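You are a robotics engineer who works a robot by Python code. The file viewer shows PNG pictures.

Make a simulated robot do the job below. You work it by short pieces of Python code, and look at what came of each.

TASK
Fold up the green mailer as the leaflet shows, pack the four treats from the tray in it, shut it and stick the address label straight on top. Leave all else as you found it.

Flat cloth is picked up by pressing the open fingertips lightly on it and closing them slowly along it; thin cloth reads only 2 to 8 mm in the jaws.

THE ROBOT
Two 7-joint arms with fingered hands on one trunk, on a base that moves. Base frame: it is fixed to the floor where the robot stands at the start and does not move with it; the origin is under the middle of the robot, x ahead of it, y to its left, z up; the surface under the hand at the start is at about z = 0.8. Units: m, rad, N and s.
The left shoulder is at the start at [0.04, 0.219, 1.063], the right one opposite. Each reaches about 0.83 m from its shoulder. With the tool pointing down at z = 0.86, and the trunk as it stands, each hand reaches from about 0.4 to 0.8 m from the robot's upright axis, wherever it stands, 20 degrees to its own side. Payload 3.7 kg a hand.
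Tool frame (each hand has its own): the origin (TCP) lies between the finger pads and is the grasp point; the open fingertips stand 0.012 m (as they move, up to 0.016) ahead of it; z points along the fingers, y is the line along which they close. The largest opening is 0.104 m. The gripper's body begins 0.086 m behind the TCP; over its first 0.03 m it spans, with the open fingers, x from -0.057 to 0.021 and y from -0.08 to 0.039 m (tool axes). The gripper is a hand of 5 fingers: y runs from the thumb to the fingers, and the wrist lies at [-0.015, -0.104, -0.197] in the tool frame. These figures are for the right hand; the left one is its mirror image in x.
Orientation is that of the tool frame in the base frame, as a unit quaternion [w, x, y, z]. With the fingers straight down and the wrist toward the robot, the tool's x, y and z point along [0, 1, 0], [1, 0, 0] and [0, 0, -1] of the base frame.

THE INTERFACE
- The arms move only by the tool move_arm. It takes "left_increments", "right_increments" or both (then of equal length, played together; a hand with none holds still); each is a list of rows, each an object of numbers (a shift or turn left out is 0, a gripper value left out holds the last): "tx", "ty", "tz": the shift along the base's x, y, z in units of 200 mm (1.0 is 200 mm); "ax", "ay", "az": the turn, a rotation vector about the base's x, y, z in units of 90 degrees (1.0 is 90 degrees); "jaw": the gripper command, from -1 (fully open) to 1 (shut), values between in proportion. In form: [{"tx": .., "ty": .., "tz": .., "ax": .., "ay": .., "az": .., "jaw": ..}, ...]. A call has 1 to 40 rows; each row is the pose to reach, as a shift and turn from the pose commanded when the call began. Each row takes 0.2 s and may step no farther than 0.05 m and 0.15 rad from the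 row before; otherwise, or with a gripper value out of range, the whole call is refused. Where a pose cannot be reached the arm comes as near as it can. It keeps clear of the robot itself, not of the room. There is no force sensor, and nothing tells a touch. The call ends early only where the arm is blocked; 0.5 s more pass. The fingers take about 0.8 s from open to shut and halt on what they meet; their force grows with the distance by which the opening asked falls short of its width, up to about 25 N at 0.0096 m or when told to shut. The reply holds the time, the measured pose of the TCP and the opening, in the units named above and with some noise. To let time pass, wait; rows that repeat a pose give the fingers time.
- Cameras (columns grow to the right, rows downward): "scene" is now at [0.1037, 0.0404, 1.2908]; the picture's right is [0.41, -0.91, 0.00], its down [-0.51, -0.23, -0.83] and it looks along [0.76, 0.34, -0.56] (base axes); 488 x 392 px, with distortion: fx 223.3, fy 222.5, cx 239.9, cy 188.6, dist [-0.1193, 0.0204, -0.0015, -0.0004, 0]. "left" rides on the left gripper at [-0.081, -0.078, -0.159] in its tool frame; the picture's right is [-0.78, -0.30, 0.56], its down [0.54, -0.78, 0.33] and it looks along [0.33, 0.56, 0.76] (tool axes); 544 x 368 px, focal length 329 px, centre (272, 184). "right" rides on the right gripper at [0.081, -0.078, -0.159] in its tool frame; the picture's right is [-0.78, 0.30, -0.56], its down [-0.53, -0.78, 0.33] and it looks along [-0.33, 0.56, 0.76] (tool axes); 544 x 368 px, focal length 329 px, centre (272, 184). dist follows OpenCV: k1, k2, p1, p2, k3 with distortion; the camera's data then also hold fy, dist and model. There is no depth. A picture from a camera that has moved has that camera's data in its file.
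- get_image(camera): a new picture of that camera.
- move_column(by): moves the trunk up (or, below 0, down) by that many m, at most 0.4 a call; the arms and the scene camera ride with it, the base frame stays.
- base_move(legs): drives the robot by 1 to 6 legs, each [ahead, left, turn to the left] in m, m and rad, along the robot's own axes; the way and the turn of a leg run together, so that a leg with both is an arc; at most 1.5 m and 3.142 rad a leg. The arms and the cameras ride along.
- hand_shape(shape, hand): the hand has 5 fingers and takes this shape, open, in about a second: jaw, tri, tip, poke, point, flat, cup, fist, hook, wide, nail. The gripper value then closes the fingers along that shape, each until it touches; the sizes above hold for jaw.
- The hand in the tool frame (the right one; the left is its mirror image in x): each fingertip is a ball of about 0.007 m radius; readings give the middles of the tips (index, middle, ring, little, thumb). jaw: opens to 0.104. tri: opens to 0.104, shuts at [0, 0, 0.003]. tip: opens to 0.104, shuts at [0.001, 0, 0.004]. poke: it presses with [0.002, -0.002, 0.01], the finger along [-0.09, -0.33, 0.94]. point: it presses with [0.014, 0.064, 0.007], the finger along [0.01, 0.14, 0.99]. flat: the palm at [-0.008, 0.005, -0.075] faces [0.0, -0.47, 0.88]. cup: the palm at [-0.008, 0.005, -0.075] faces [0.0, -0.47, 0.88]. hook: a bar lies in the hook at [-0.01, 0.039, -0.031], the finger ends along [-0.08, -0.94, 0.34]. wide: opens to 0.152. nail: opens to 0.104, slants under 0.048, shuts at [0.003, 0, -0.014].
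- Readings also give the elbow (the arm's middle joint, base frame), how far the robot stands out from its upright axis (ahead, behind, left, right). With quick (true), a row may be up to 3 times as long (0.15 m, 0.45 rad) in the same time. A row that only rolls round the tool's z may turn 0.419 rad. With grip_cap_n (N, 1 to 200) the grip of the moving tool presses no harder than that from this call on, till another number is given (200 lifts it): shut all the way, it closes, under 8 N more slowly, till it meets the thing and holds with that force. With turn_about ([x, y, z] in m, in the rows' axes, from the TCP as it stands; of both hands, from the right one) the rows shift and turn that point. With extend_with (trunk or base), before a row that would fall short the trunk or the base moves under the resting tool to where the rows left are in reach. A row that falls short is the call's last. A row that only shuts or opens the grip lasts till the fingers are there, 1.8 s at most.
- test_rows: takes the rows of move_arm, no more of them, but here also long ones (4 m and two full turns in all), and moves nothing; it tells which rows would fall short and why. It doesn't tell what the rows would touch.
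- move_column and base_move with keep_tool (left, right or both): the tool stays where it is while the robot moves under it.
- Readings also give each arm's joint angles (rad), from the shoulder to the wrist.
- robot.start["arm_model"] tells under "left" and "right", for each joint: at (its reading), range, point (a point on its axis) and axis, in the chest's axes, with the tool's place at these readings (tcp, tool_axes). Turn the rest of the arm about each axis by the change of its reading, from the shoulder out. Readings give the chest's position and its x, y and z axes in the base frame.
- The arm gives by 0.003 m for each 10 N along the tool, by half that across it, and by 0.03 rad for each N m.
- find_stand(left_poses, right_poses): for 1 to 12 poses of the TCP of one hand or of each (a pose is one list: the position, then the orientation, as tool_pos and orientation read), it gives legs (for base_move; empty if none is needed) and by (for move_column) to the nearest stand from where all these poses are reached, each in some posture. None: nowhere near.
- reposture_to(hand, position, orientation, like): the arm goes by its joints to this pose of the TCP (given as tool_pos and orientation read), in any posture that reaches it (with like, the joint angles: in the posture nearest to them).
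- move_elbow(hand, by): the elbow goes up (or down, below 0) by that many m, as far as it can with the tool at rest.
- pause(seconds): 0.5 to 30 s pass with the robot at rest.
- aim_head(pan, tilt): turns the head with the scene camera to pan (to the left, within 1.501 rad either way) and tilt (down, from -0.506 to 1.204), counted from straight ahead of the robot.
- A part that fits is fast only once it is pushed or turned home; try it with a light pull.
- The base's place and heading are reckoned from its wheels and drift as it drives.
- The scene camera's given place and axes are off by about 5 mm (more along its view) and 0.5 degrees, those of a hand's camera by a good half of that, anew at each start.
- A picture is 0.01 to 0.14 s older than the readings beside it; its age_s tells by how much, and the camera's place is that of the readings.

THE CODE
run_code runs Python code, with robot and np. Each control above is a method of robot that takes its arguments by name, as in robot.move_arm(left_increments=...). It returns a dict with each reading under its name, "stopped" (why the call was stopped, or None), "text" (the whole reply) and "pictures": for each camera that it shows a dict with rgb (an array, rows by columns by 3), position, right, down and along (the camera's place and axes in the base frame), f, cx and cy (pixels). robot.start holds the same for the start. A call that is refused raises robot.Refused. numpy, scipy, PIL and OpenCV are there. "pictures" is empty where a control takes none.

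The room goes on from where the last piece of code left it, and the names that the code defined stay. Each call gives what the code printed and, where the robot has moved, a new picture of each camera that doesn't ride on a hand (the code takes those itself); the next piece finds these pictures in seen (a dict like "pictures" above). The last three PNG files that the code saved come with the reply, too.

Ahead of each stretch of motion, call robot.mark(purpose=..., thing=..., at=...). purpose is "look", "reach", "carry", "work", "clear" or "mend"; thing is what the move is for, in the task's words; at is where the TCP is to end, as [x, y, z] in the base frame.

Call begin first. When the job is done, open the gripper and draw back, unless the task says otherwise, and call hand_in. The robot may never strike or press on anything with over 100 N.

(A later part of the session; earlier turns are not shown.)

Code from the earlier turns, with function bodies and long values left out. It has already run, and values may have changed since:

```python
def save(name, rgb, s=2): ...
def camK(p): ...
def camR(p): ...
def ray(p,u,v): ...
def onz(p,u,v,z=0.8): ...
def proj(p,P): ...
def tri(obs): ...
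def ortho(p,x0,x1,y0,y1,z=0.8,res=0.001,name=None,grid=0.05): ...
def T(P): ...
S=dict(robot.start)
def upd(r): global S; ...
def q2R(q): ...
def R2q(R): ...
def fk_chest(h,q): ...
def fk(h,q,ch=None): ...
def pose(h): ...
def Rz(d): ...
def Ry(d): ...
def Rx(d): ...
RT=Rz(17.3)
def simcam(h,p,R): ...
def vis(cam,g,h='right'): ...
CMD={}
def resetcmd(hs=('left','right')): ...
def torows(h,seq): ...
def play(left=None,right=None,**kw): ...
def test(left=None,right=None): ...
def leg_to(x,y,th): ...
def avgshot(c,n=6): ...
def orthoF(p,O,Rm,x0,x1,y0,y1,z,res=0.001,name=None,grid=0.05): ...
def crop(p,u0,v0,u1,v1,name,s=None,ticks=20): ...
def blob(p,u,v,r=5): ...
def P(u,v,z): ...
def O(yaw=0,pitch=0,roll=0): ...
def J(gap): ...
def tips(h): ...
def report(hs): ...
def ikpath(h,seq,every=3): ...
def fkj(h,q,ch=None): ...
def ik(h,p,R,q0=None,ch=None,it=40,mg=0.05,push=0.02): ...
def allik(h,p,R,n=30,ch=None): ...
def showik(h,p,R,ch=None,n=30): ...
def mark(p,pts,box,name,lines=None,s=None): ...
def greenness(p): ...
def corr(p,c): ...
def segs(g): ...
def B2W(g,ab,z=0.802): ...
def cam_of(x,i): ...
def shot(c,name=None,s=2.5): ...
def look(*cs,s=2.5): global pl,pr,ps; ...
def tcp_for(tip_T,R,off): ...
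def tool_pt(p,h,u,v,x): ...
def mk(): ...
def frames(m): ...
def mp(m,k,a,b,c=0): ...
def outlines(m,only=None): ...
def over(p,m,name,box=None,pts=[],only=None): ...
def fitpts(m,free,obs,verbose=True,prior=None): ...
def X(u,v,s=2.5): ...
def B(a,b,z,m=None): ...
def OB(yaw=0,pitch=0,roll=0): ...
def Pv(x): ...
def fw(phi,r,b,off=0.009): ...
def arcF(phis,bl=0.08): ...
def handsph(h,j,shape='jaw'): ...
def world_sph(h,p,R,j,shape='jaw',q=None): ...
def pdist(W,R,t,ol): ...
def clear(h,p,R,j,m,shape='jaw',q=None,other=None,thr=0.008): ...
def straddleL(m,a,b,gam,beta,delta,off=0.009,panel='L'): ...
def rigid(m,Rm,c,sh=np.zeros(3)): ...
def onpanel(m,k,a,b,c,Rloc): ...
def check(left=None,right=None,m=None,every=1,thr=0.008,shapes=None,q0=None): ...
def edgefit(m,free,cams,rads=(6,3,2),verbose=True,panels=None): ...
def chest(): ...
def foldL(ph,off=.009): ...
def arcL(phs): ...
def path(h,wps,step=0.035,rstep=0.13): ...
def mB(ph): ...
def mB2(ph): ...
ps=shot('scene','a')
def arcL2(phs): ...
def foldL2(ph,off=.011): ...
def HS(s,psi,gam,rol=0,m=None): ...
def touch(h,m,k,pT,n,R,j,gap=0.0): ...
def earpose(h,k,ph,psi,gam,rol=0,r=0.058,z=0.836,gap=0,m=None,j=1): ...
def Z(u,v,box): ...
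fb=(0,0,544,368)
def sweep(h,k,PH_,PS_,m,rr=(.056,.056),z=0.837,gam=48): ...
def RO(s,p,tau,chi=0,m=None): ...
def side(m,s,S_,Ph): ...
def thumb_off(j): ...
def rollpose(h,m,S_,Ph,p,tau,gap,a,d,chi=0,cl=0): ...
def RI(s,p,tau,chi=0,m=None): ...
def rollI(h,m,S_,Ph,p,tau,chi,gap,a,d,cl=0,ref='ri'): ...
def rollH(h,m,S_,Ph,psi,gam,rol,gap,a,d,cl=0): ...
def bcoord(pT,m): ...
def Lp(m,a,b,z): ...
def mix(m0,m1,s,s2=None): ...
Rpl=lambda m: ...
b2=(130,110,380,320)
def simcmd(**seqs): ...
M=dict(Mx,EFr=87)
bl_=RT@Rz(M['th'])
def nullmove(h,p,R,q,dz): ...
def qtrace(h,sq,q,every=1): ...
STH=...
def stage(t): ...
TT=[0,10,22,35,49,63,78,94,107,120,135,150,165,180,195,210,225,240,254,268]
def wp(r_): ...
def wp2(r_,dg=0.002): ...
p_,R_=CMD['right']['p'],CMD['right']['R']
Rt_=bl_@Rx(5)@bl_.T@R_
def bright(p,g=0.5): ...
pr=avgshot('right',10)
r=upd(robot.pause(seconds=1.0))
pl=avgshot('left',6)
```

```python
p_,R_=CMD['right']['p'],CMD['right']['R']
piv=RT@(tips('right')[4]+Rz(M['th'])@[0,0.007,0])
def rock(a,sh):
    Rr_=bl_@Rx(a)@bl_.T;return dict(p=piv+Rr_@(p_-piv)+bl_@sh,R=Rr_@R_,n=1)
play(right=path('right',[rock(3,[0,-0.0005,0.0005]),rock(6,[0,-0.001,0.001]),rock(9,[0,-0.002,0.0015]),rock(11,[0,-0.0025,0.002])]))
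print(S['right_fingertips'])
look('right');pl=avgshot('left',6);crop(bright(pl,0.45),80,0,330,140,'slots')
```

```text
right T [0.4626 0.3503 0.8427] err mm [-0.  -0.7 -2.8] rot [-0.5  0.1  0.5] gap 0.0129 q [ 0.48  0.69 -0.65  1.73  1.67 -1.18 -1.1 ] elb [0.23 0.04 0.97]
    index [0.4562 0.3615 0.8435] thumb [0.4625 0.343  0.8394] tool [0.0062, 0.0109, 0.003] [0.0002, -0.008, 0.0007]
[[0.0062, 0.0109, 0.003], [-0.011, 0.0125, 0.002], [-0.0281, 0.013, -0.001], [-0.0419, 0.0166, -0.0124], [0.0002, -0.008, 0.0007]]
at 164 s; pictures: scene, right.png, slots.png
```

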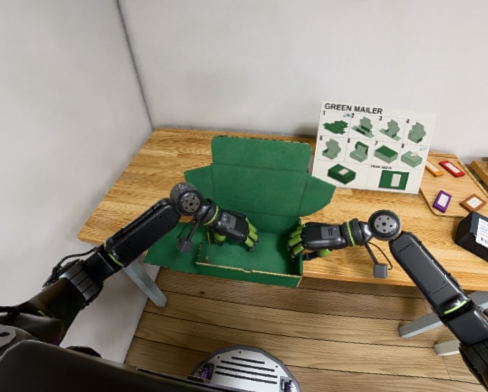

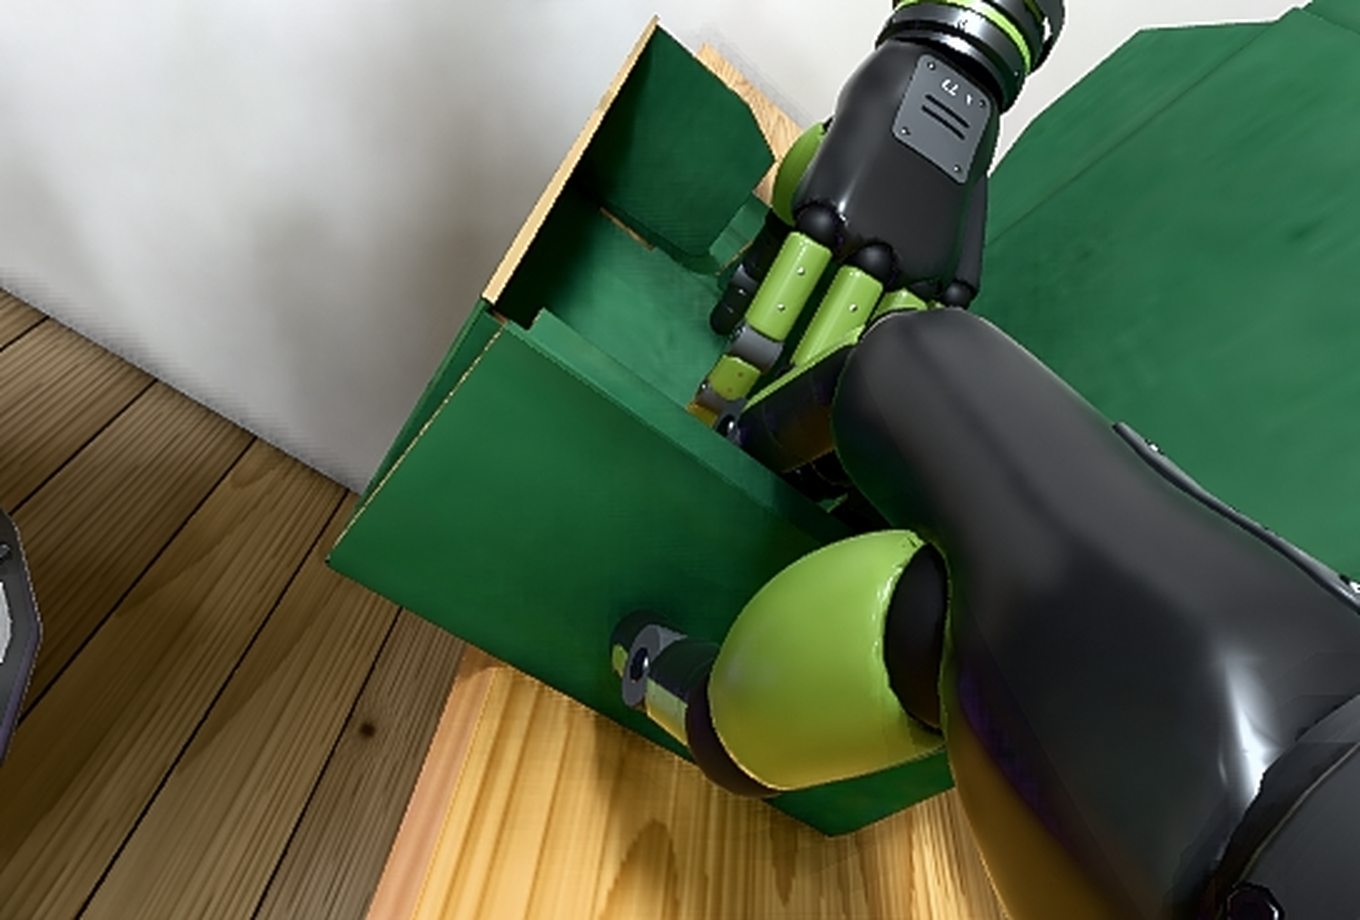

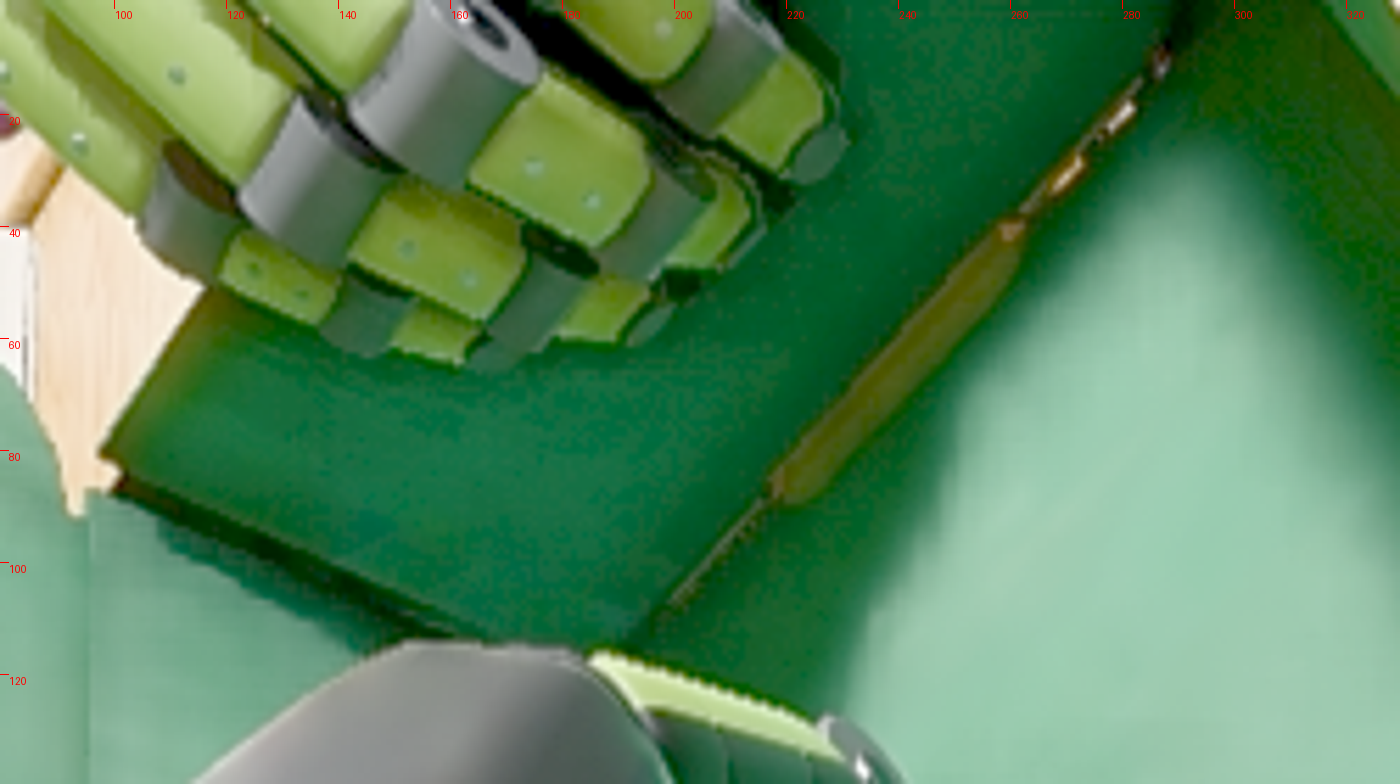

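```python
play(right=path('right',[rock(7,[0,-0.003,-0.001]),rock(2,[0,-0.003,-0.003])]))
print(S['right_fingertips'])
look('right');pl=avgshot('left',6);crop(bright(pl,0.45),80,0,330,140,'slots')
```

```text
right T [0.4626 0.3505 0.8411] err mm [-0.1 -0.5  1.4] rot [-0.4 -0.3  0.4] gap 0.0121 q [ 0.56  0.68 -0.74  1.78  1.52 -1.22 -0.94] elb [0.25 0.03 0.98]
    index [0.4562 0.3617 0.8401] thumb [0.4616 0.3423 0.8383] tool [0.0062, 0.0109, 0.003] [0.0011, -0.0086, 0.0012]
[[0.0062, 0.0109, 0.003], [-0.011, 0.0125, 0.002], [-0.0281, 0.013, -0.001], [-0.0421, 0.0136, -0.0128], [0.0011, -0.0086, 0.0012]]
at 165 s; pictures: scene, right.png, slots.png
```

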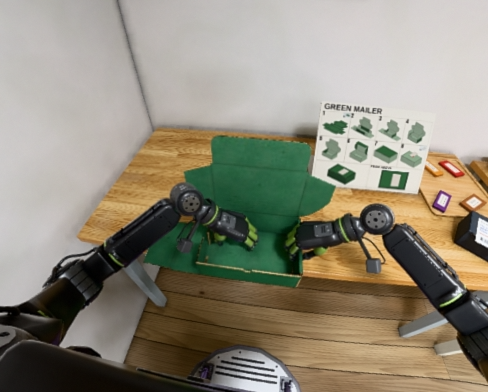

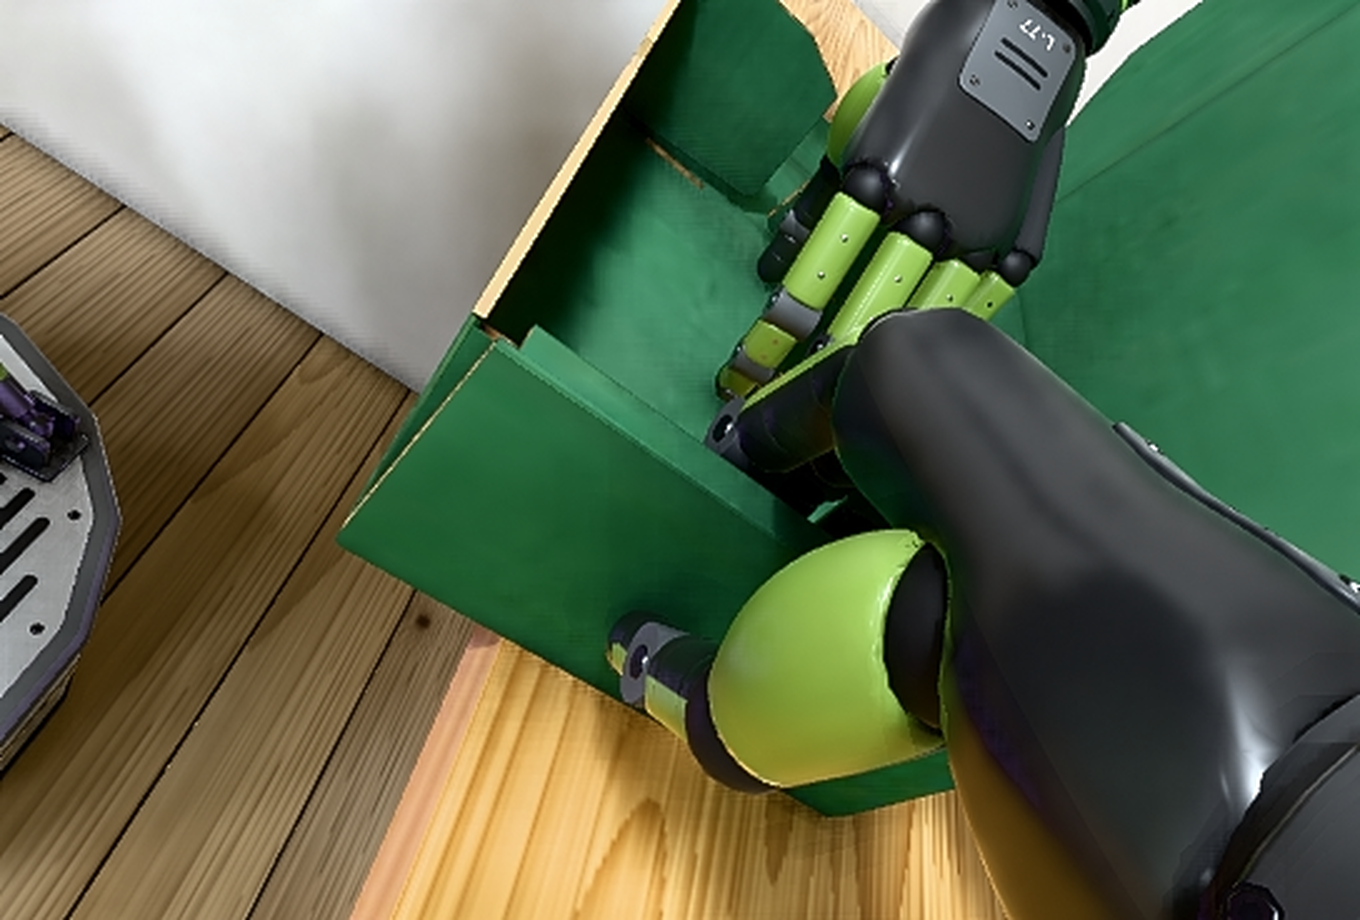

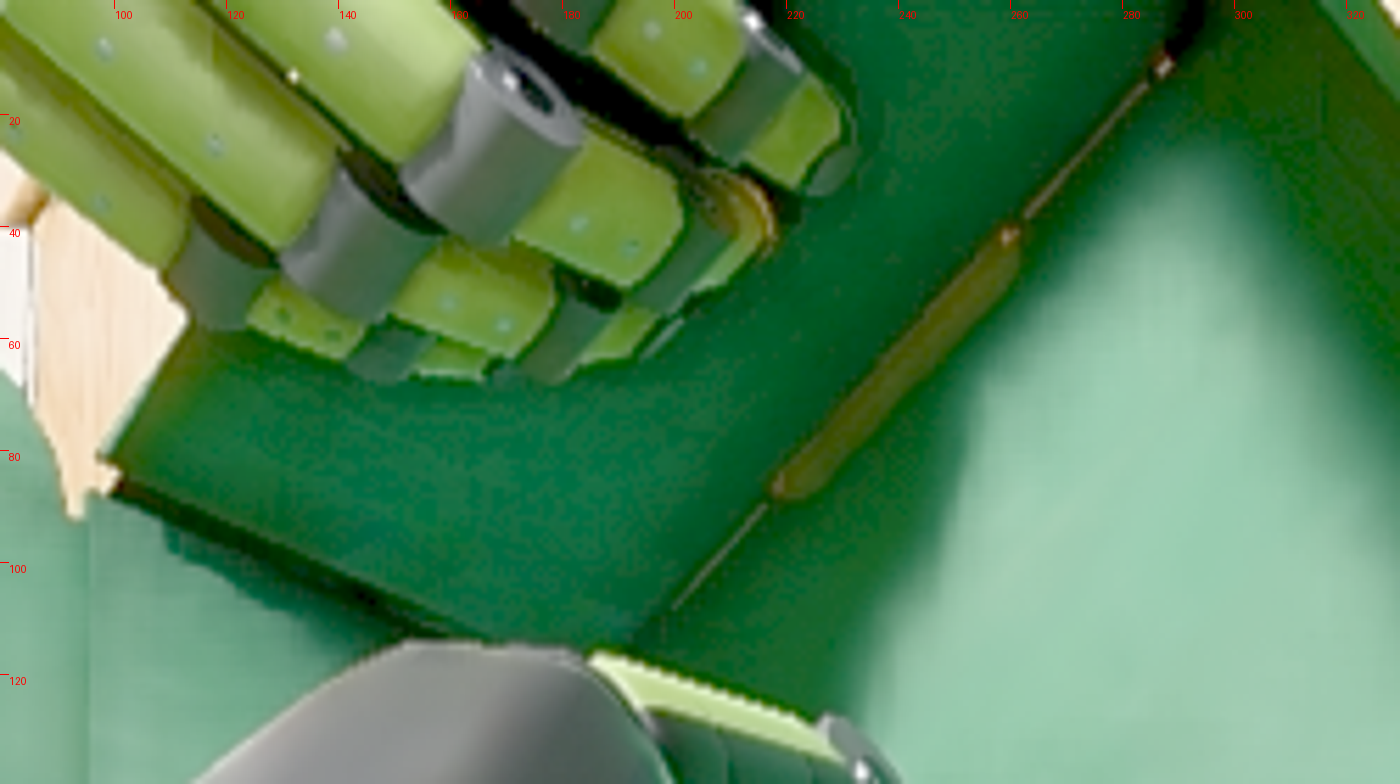

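```python
robot.mark(purpose='clear',thing='right side wall of the mailer',at=list(map(float,CMD['right']['p'])))
play(right=path('right',[dict(j=J(0.016),p=CMD['right']['p']+[0,0,0.001],n=1),dict(j=J(0.032),n=2)]))
print(S['right_fingertips'])
look('right');pl=avgshot('left',6);crop(bright(pl,0.45),80,0,330,140,'slots')
```

```text
right T [0.4621 0.3496 0.8383] err mm [-0.6 -1.4 -2.4] rot [-0.5 -0.2  0.1] gap 0.0286 q [ 0.56  0.68 -0.74  1.78  1.51 -1.21 -0.94] elb [0.25 0.03 0.98]
    index [0.456  0.3728 0.8387] thumb [0.4622 0.3274 0.8312] tool [0.0058, 0.0229, 0.0038] [0.0001, -0.0231, 0.0029]
[[0.0058, 0.0229, 0.0038], [-0.0108, 0.0236, 0.0043], [-0.0277, 0.024, -0.0006], [-0.0421, 0.0264, -0.0126], [0.0001, -0.0231, 0.0029]]
at 167 s; pictures: scene, right.png, slots.png
```

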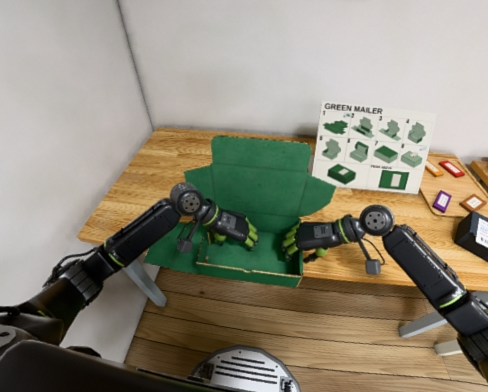

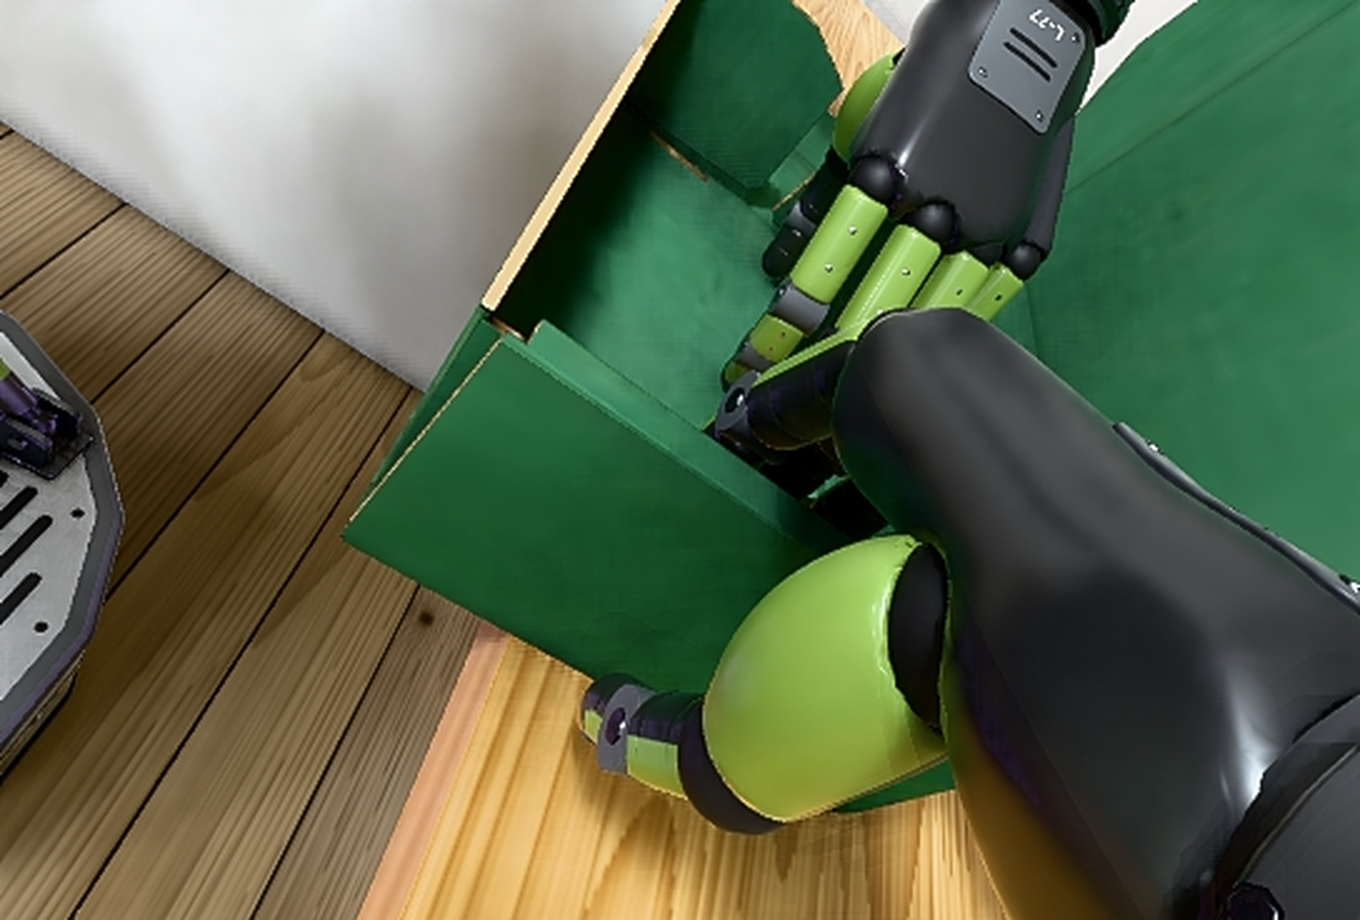

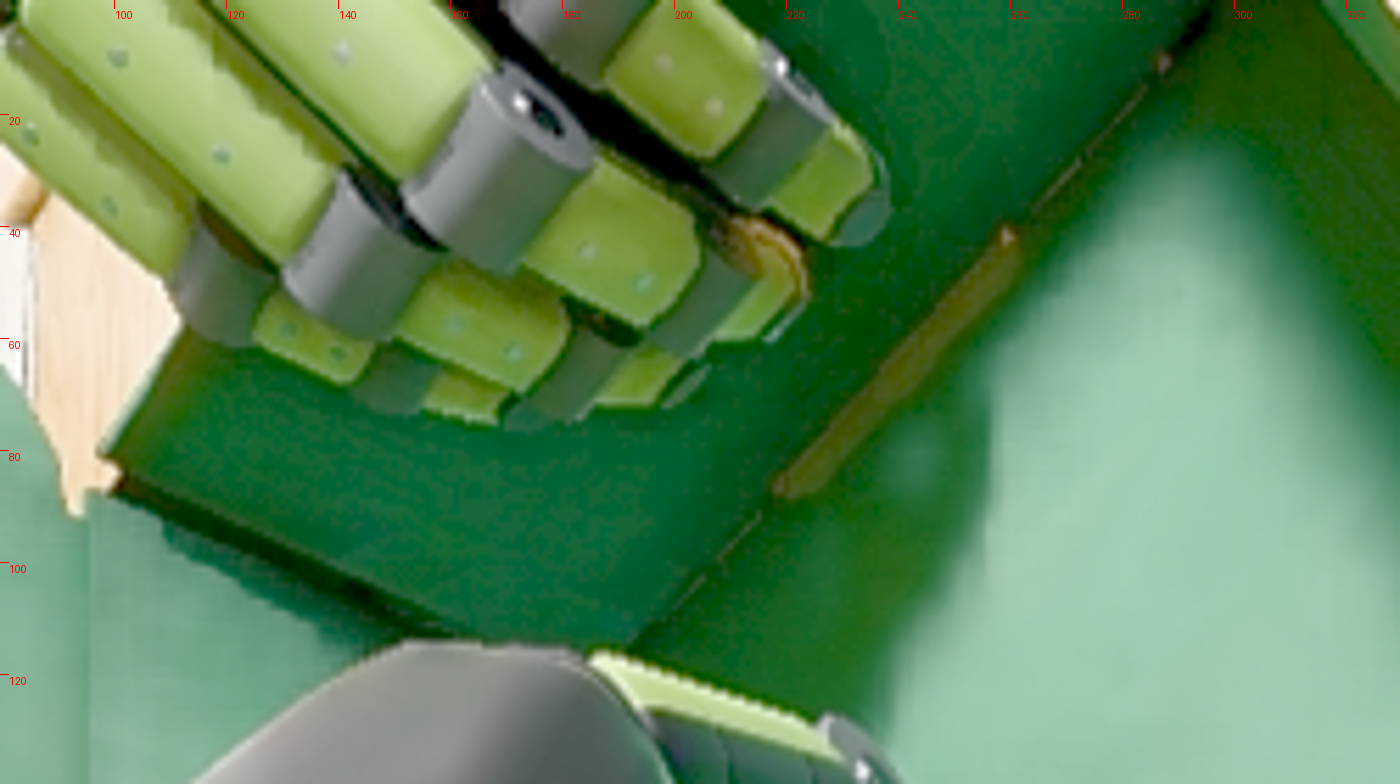

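```python
M=side(dict(M,EFr=90,EBr=90,F=85,B=86,EFl=87,EBl=93),-1,90,180)
STL=STH.copy();STL[:5,2]=[30,28,22,15,10];STL[7:,7]=[.052,.055,.056]
def stageL(t):return [np.interp(t,STL[:,0]+STL[:,1],STL[:,k]) for k in range(8)]
LS=[rollH('left',M,*stageL(t)) for t in TT]
p0_,R0_,j0_,_=LS[0]
wl=[dict(p=Lp(M,0.014,0.05,0.818),n=1),dict(p=Lp(M,0.0,0.055,0.865),n=1),dict(p=Lp(M,-0.02,0.075,0.912),R=HS(1,2,80,78),j=J(.05),n=2),dict(p=Lp(M,-0.045,0.17,0.915),R=HS(1,10,62,45),j=J(.03),n=4),dict(p=Lp(M,-0.078,0.31,0.85),R=HS(1,24,42,10),j=j0_,n=5),dict(p=Lp(M,-0.095,0.33,0.785),R=R0_,n=2),dict(p=p0_+bl_@[-0.012,-0.0+0.025,-0.012],n=2)]
sl=path('left',wl)
RpinR=RI(-1,7,0,0,M)
wr=[dict(p=CMD['right']['p']+[0,0,0.03],j=J(.05),n=1),dict(p=Lp(M,-0.014,-0.124,0.912),R=RI(-1,5,3,0,M),j=J(.062),n=2),dict(p=Lp(M,-0.005,-0.09,0.918),n=2),dict(p=Lp(M,0.008,-0.05,0.905),R=RpinR,n=2),dict(p=Lp(M,0.014,-0.045,0.83),n=3),dict(p=Lp(M,0.014,-0.045,0.814),n=1),dict(p=Lp(M,0.014,-0.045,0.8045),n=1)]
sr=path('right',wr);print(len(sl),len(sr))
Q=check(left=sl,right=sr,m=M,thr=0.009)
seq=[r[:3] for r in LS]
for dz in(0,-0.04):
    print('dz',dz);qtrace('left',seq,nullmove('left',*sl[-1][:2],Q['left'],dz) if dz else Q['left'],2)
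```

```text
24 12
l 0 [0.491 0.527 0.818]   base:ix 3,th 4,mi 5,ix_ 8 | table:ix 6,th 7,mi 8
r 10 [0.492 0.432 0.814]   base:ix -1,th -0,mi 1,ix_ 4 | table:ix 2,th 3,mi 4,ix_ 7
r 11 [0.492 0.432 0.804]  [ 0.71  0.44 -1.    1.69  1.13 -1.15 -0.72] base:th -9,mi -8,ix -6,ix_ -6 | table:ix -7,th -6,mi -5,ix_ -2
l 23 [0.393 0.765 0.757]  [-0.63  0.35  0.39  1.83  1.62 -0.58 -0.1 ] 
dz 0
0 [0.405 0.74  0.769] e0.000 [-0.63  0.36  0.33  1.9   1.47 -0.52  0.07] dq 0.17 [-0.05  0.78  0.94]
2 [0.405 0.739 0.824] e0.000 [-0.68  0.43  0.4   2.06  1.41 -0.57  0.18] dq 0.08 [-0.06  0.8   0.95]
4 [0.404 0.716 0.876] e0.000 [-0.69  0.52  0.44  2.21  1.41 -0.63  0.14] dq 0.06 [-0.05  0.83  0.97]
6 [0.403 0.68  0.911] e0.000 [-0.64  0.64  0.41  2.28  1.51 -0.7  -0.07] dq 0.15 [-0.03  0.86  0.97]
8 [0.407 0.638 0.921] e0.000 [-0.45  0.77  0.25  2.25  1.63 -0.8  -0.38] dq 0.16 [0.03 0.88 0.98]
10 [0.424 0.611 0.91 ] e0.000 [-0.18  0.81  0.02  2.12  1.71 -0.93 -0.68] dq 0.14 [0.09 0.89 0.97]
12 [0.443 0.595 0.894] e0.000 [ 0.08  0.78 -0.17  1.97  1.74 -1.1  -0.91] dq 0.12 [0.14 0.88 0.96]
14 [0.454 0.585 0.875] e0.000 [ 0.24  0.74 -0.32  1.86  1.7  -1.21 -1.01] dq 0.06 [0.18 0.87 0.96]
16 [0.459 0.585 0.853] e0.000 [ 0.35  0.73 -0.44  1.81  1.6  -1.29 -1.03] dq 0.06 [0.21 0.87 0.96]
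18 [0.461 0.595 0.837] e0.000 [ 0.42  0.73 -0.52  1.8   1.5  -1.35 -1.01] dq 0.05 [0.22 0.86 0.97]
dz -0.04
0 [0.405 0.74  0.769] e0.000 [-0.46  0.03  0.59  1.9   1.3  -0.91 -0.05] dq 0.09 [-0.02  0.68  0.89]
2 [0.405 0.739 0.824] e0.000 [-0.49  0.1   0.61  2.06  1.29 -0.97  0.05] dq 0.08 [-0.03  0.7   0.9 ]
4 [0.404 0.716 0.876] e0.000 [-0.49  0.19  0.6   2.21  1.32 -1.03  0.03] dq 0.06 [-0.03  0.73  0.9 ]
6 [0.403 0.68  0.911] e0.000 [-0.45  0.31  0.53  2.28  1.4  -1.1  -0.13] dq 0.11 [-0.01  0.77  0.91]
8 [0.407 0.638 0.921] e0.000 [-0.32  0.43  0.38  2.25  1.48 -1.17 -0.39] dq 0.14 [0.03 0.8  0.91]
10 [0.424 0.611 0.91 ] e0.000 [-0.13  0.52  0.19  2.12  1.55 -1.25 -0.66] dq 0.13 [0.09 0.82 0.91]
12 [0.443 0.595 0.894] e0.000 [ 0.06  0.55  0.02  1.97  1.59 -1.35 -0.88] dq 0.09 [0.14 0.83 0.92]
14 [0.454 0.585 0.875] e0.000 [ 0.19  0.56 -0.13  1.86  1.56 -1.42 -1.  ] dq 0.06 [0.18 0.83 0.92]
16 [0.459 0.585 0.853] e0.000 [ 0.28  0.57 -0.25  1.81  1.47 -1.47 -1.04] dq 0.07 [0.2  0.83 0.93]
18 [0.461 0.595 0.837] e0.000 [ 0.35  0.6  -0.35  1.8   1.39 -1.5  -1.03] dq 0.04 [0.21 0.83 0.94]
at 167 s; pictures: none, as the robot has not moved
```

```python
for r_ in LS[:3]:
    n_,W_,rr_=world_sph('left',*r_[:3]);k_=(W_[:,2]-rr_<0.8);print('max u below table top',(W_[k_,0]+rr_[k_]).max() if k_.any() else None)
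robot.mark(purpose='reach',thing='left side flap of the mailer',at=list(map(float,sl[-1][0])))
play(left=sl,right=sr)
look('left','right','scene');over(pl,M,'left');over(pr,M,'right');over(ps,M,'scene',box=b2)
```

```text
max u below table top 0.4347373305082331
max u below table top 0.43638169620406475
max u below table top 0.4223583786564224
left T [0.3912 0.7658 0.7562] err mm [-1.6  0.9 -0.9] rot [-0.2 -0.2  0.1] gap 0.0112 q [-0.61  0.29  0.44  1.83  1.57 -0.64 -0.1 ] elb [-0.05  0.76  0.93]
    index [0.4061 0.7671 0.7589] thumb [0.3801 0.7572 0.7548] tool [-0.0057, 0.0135, 0.004] [0.0002, -0.0139, 0.0022]
right T [0.4929 0.4352 0.8146] err mm [ 0.9  2.8 10.1] rot [ 1.  -0.5  0.2] gap 0.0611 q [ 0.7   0.44 -0.96  1.7   1.14 -1.18 -0.73] elb [0.3  0.1  0.97]
    index [0.4873 0.4724 0.8106] thumb [0.4937 0.3967 0.8105] tool [0.0058, 0.0372, 0.0039] [0.0001, -0.0386, 0.0034]
at 173 s; pictures: scene, left.png, right.png, scene.png
```

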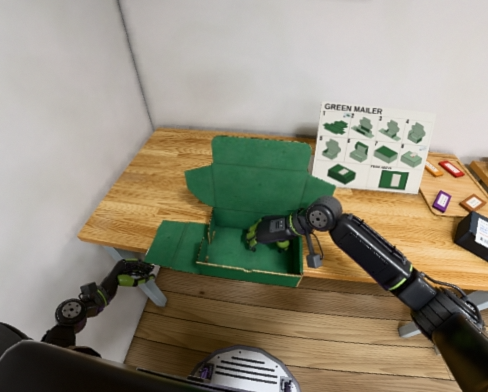

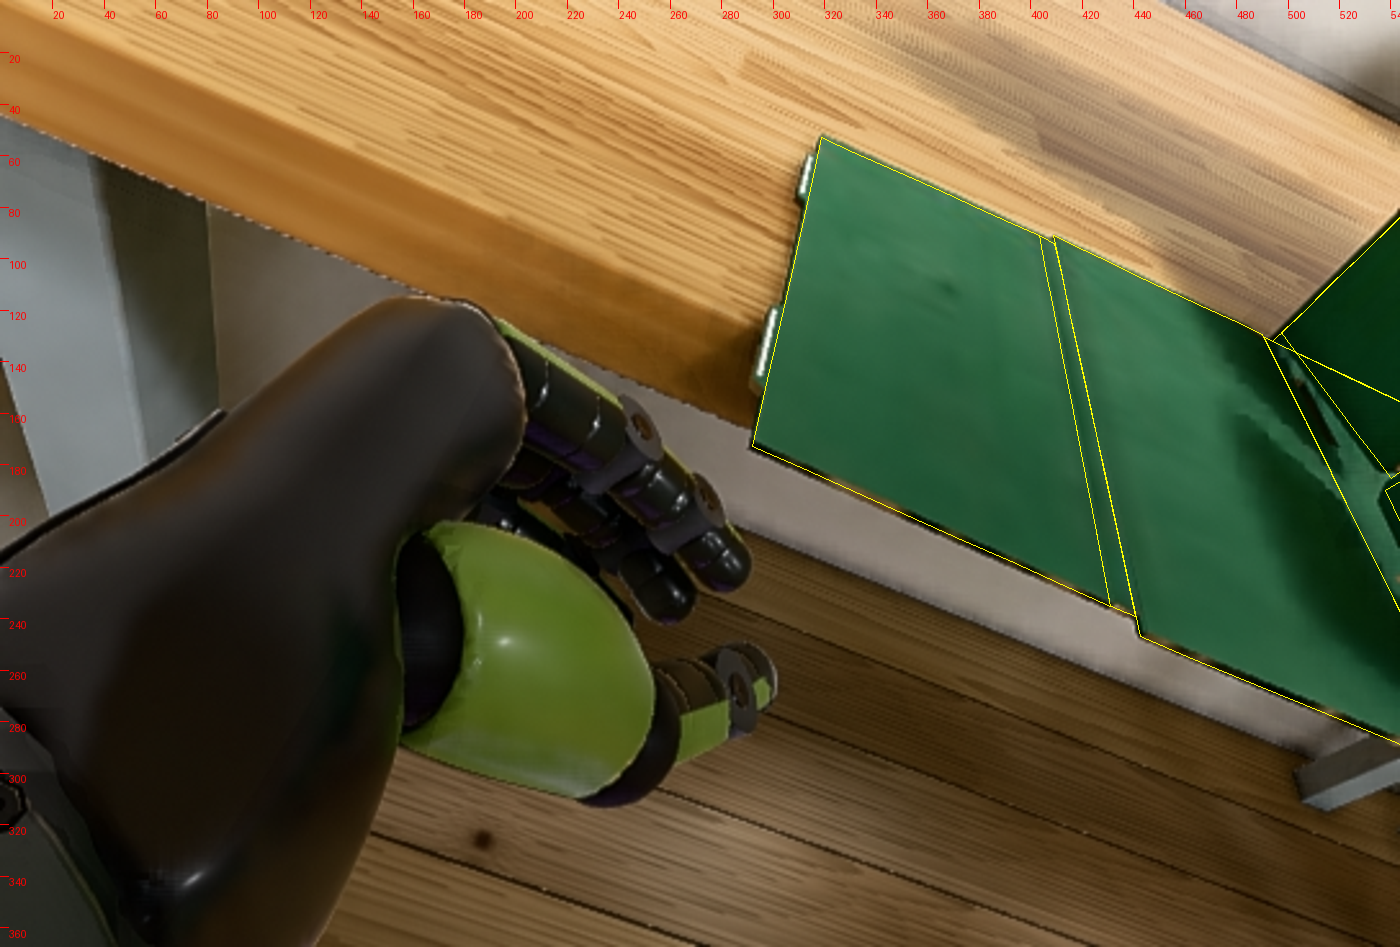

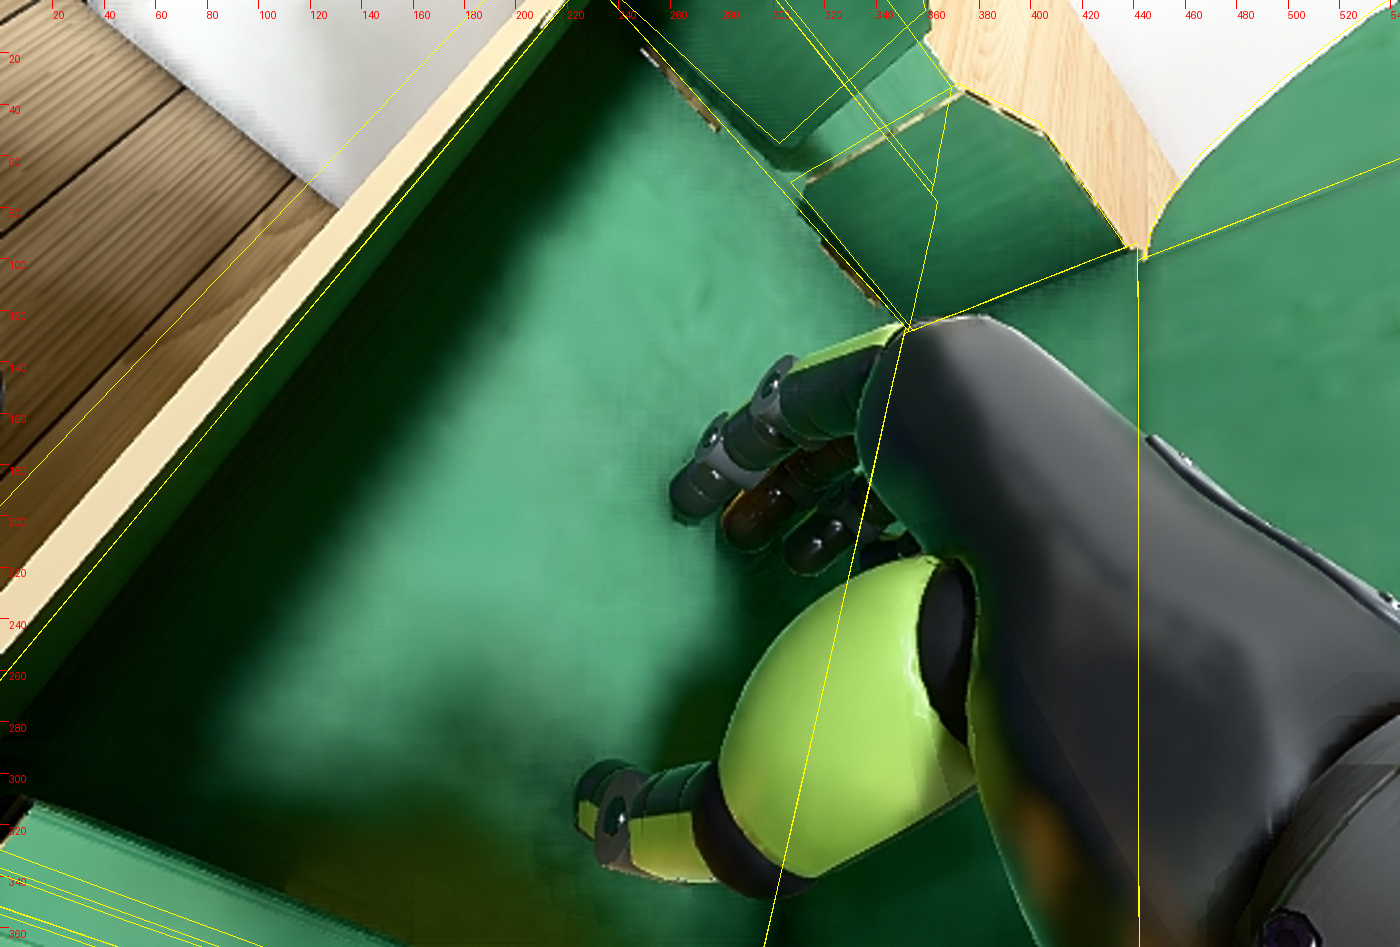

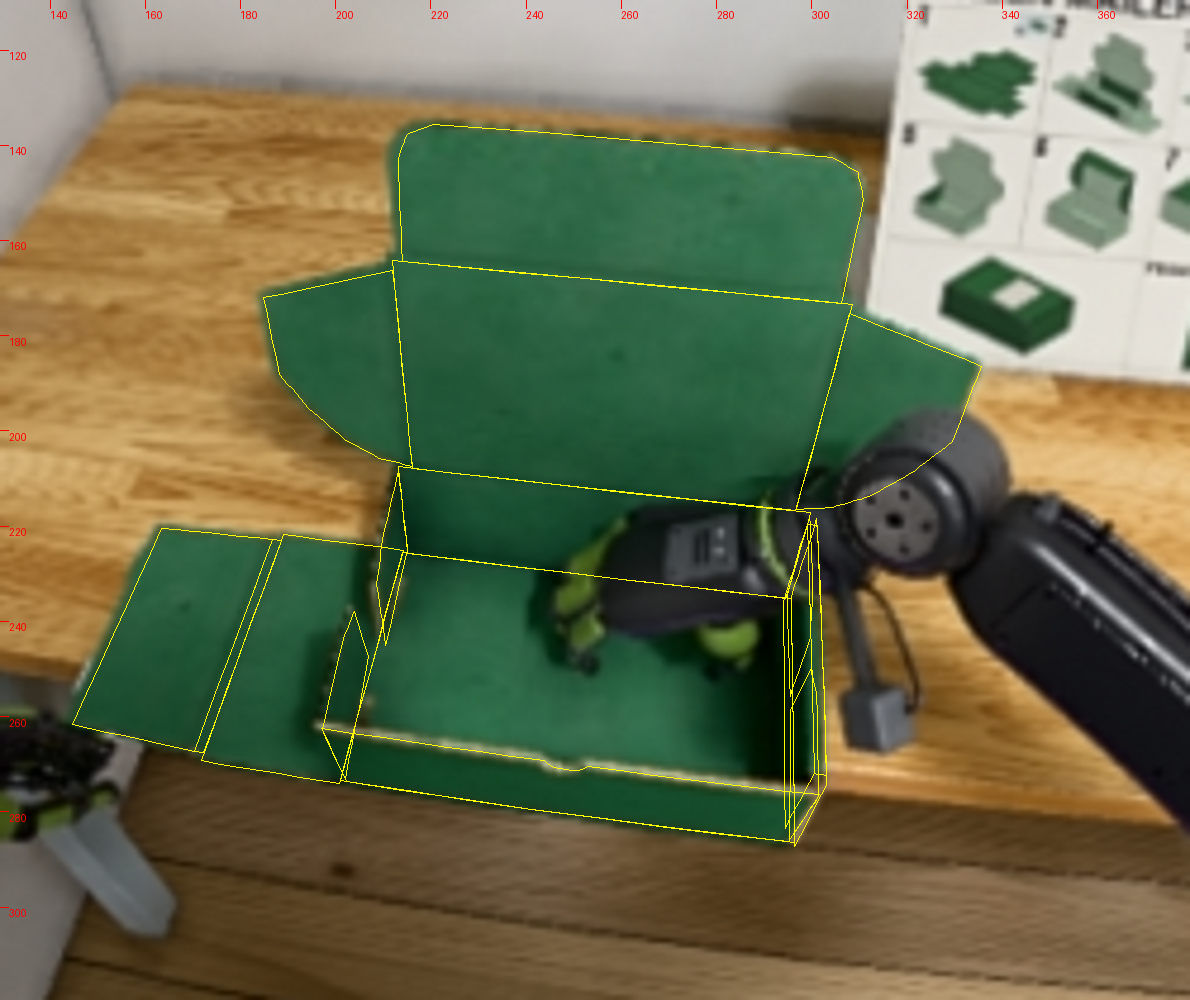

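```python
e_=T(onz(pl,*Z(700,297,fb)));print('table edge',e_)
assert e_[0]>0.439
sq=path('left',[dict(p=LS[0][0]-[0,0,0.004]-bl_@[0.001,0,0],n=1)]+[wp(r_) for r_ in LS[1:10]]+[dict(wp2(r_),p=r_[0]) for r_ in LS[10:18]]);print(len(sq))
robot.mark(purpose='work',thing='left side wall of the mailer',at=list(map(float,LS[17][0])))
play(left=sq,grip_cap_n=200)
look('left','right');over(pl,LS[17][3],'left');over(bright(pr,0.7),LS[17][3],'right')
```

```text
table edge [0.443  0.7951 0.8   ]
24
left T [0.4604 0.5919 0.8423] err mm [-0.4  2.2 -0.8] rot [-0.3 -0.1 -0.2] gap 0.0439 q [ 0.38  0.68 -0.44  1.79  1.52 -1.38 -1.04] elb [0.22 0.86 0.96]
    index [0.4552 0.5604 0.8441] thumb [0.4602 0.6178 0.8352] tool [-0.0054, 0.0312, 0.0044] [-0.0001, -0.0268, 0.0019]
at 179 s; pictures: scene, left.png, right.png
```

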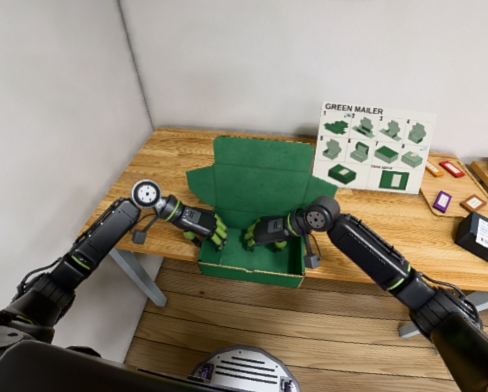

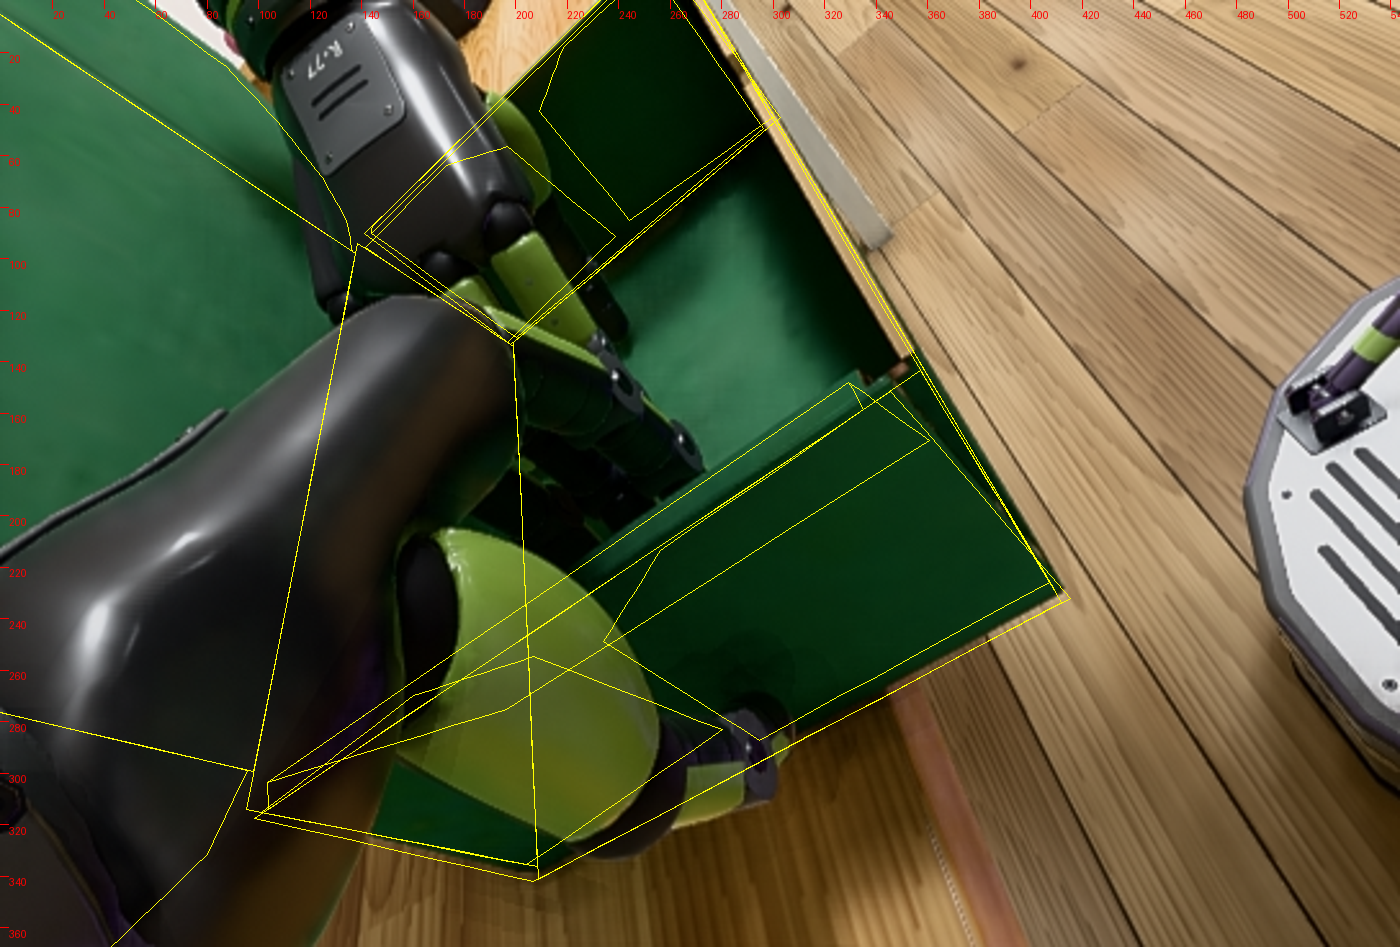

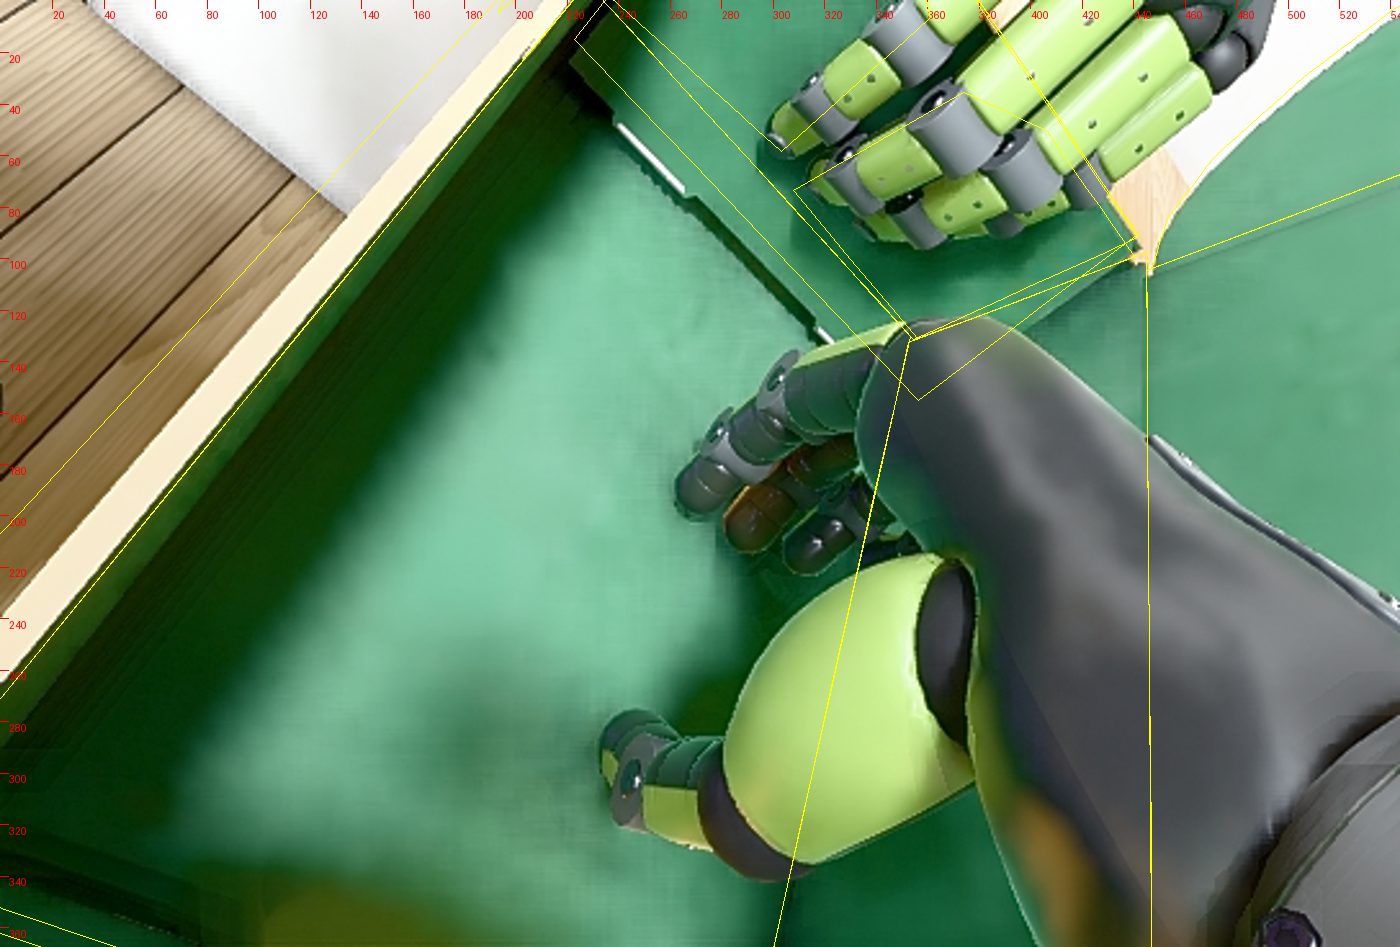

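```python
def pinchL(tau,b,z,j=1,n=1):return dict(p=Lp(M,-0.017,b,z),R=RI(1,0,tau,0,M),j=j,n=n)
robot.mark(purpose='work',thing='left inner flap of the mailer',at=list(map(float,Lp(M,-0.017,0.124,0.839))))
play(left=path('left',[pinchL(5,0.118,0.8365,J(0.025)),pinchL(8,0.121,0.8365,J(0.008)),pinchL(12,0.122,0.8375),pinchL(16,0.123,0.8385),pinchL(20,0.124,0.8395)]))
print(S['left_fingertips'])
look('left');pr=avgshot('right',6);crop(bright(pr,0.7),200,0,460,150,'slots')
```

```text
left T [0.4589 0.6006 0.8377] err mm [-0.8 -0.5 -1.8] rot [ 0.6  0.2 -0.3] gap 0.0225 q [ 0.3   0.69 -0.36  1.72  1.66 -1.36 -1.2 ] elb [0.2  0.86 0.95]
    index [0.4523 0.581  0.8401] thumb [0.4593 0.611  0.8335] tool [-0.0066, 0.0193, 0.0043] [0.0005, -0.0112, 0.0005]
[[-0.0066, 0.0193, 0.0043], [0.0117, 0.0186, 0.0043], [0.0281, 0.0198, 0.0001], [0.0436, 0.02, -0.0122], [0.0005, -0.0112, 0.0005]]
at 181 s; pictures: scene, left.png, slots.png
```

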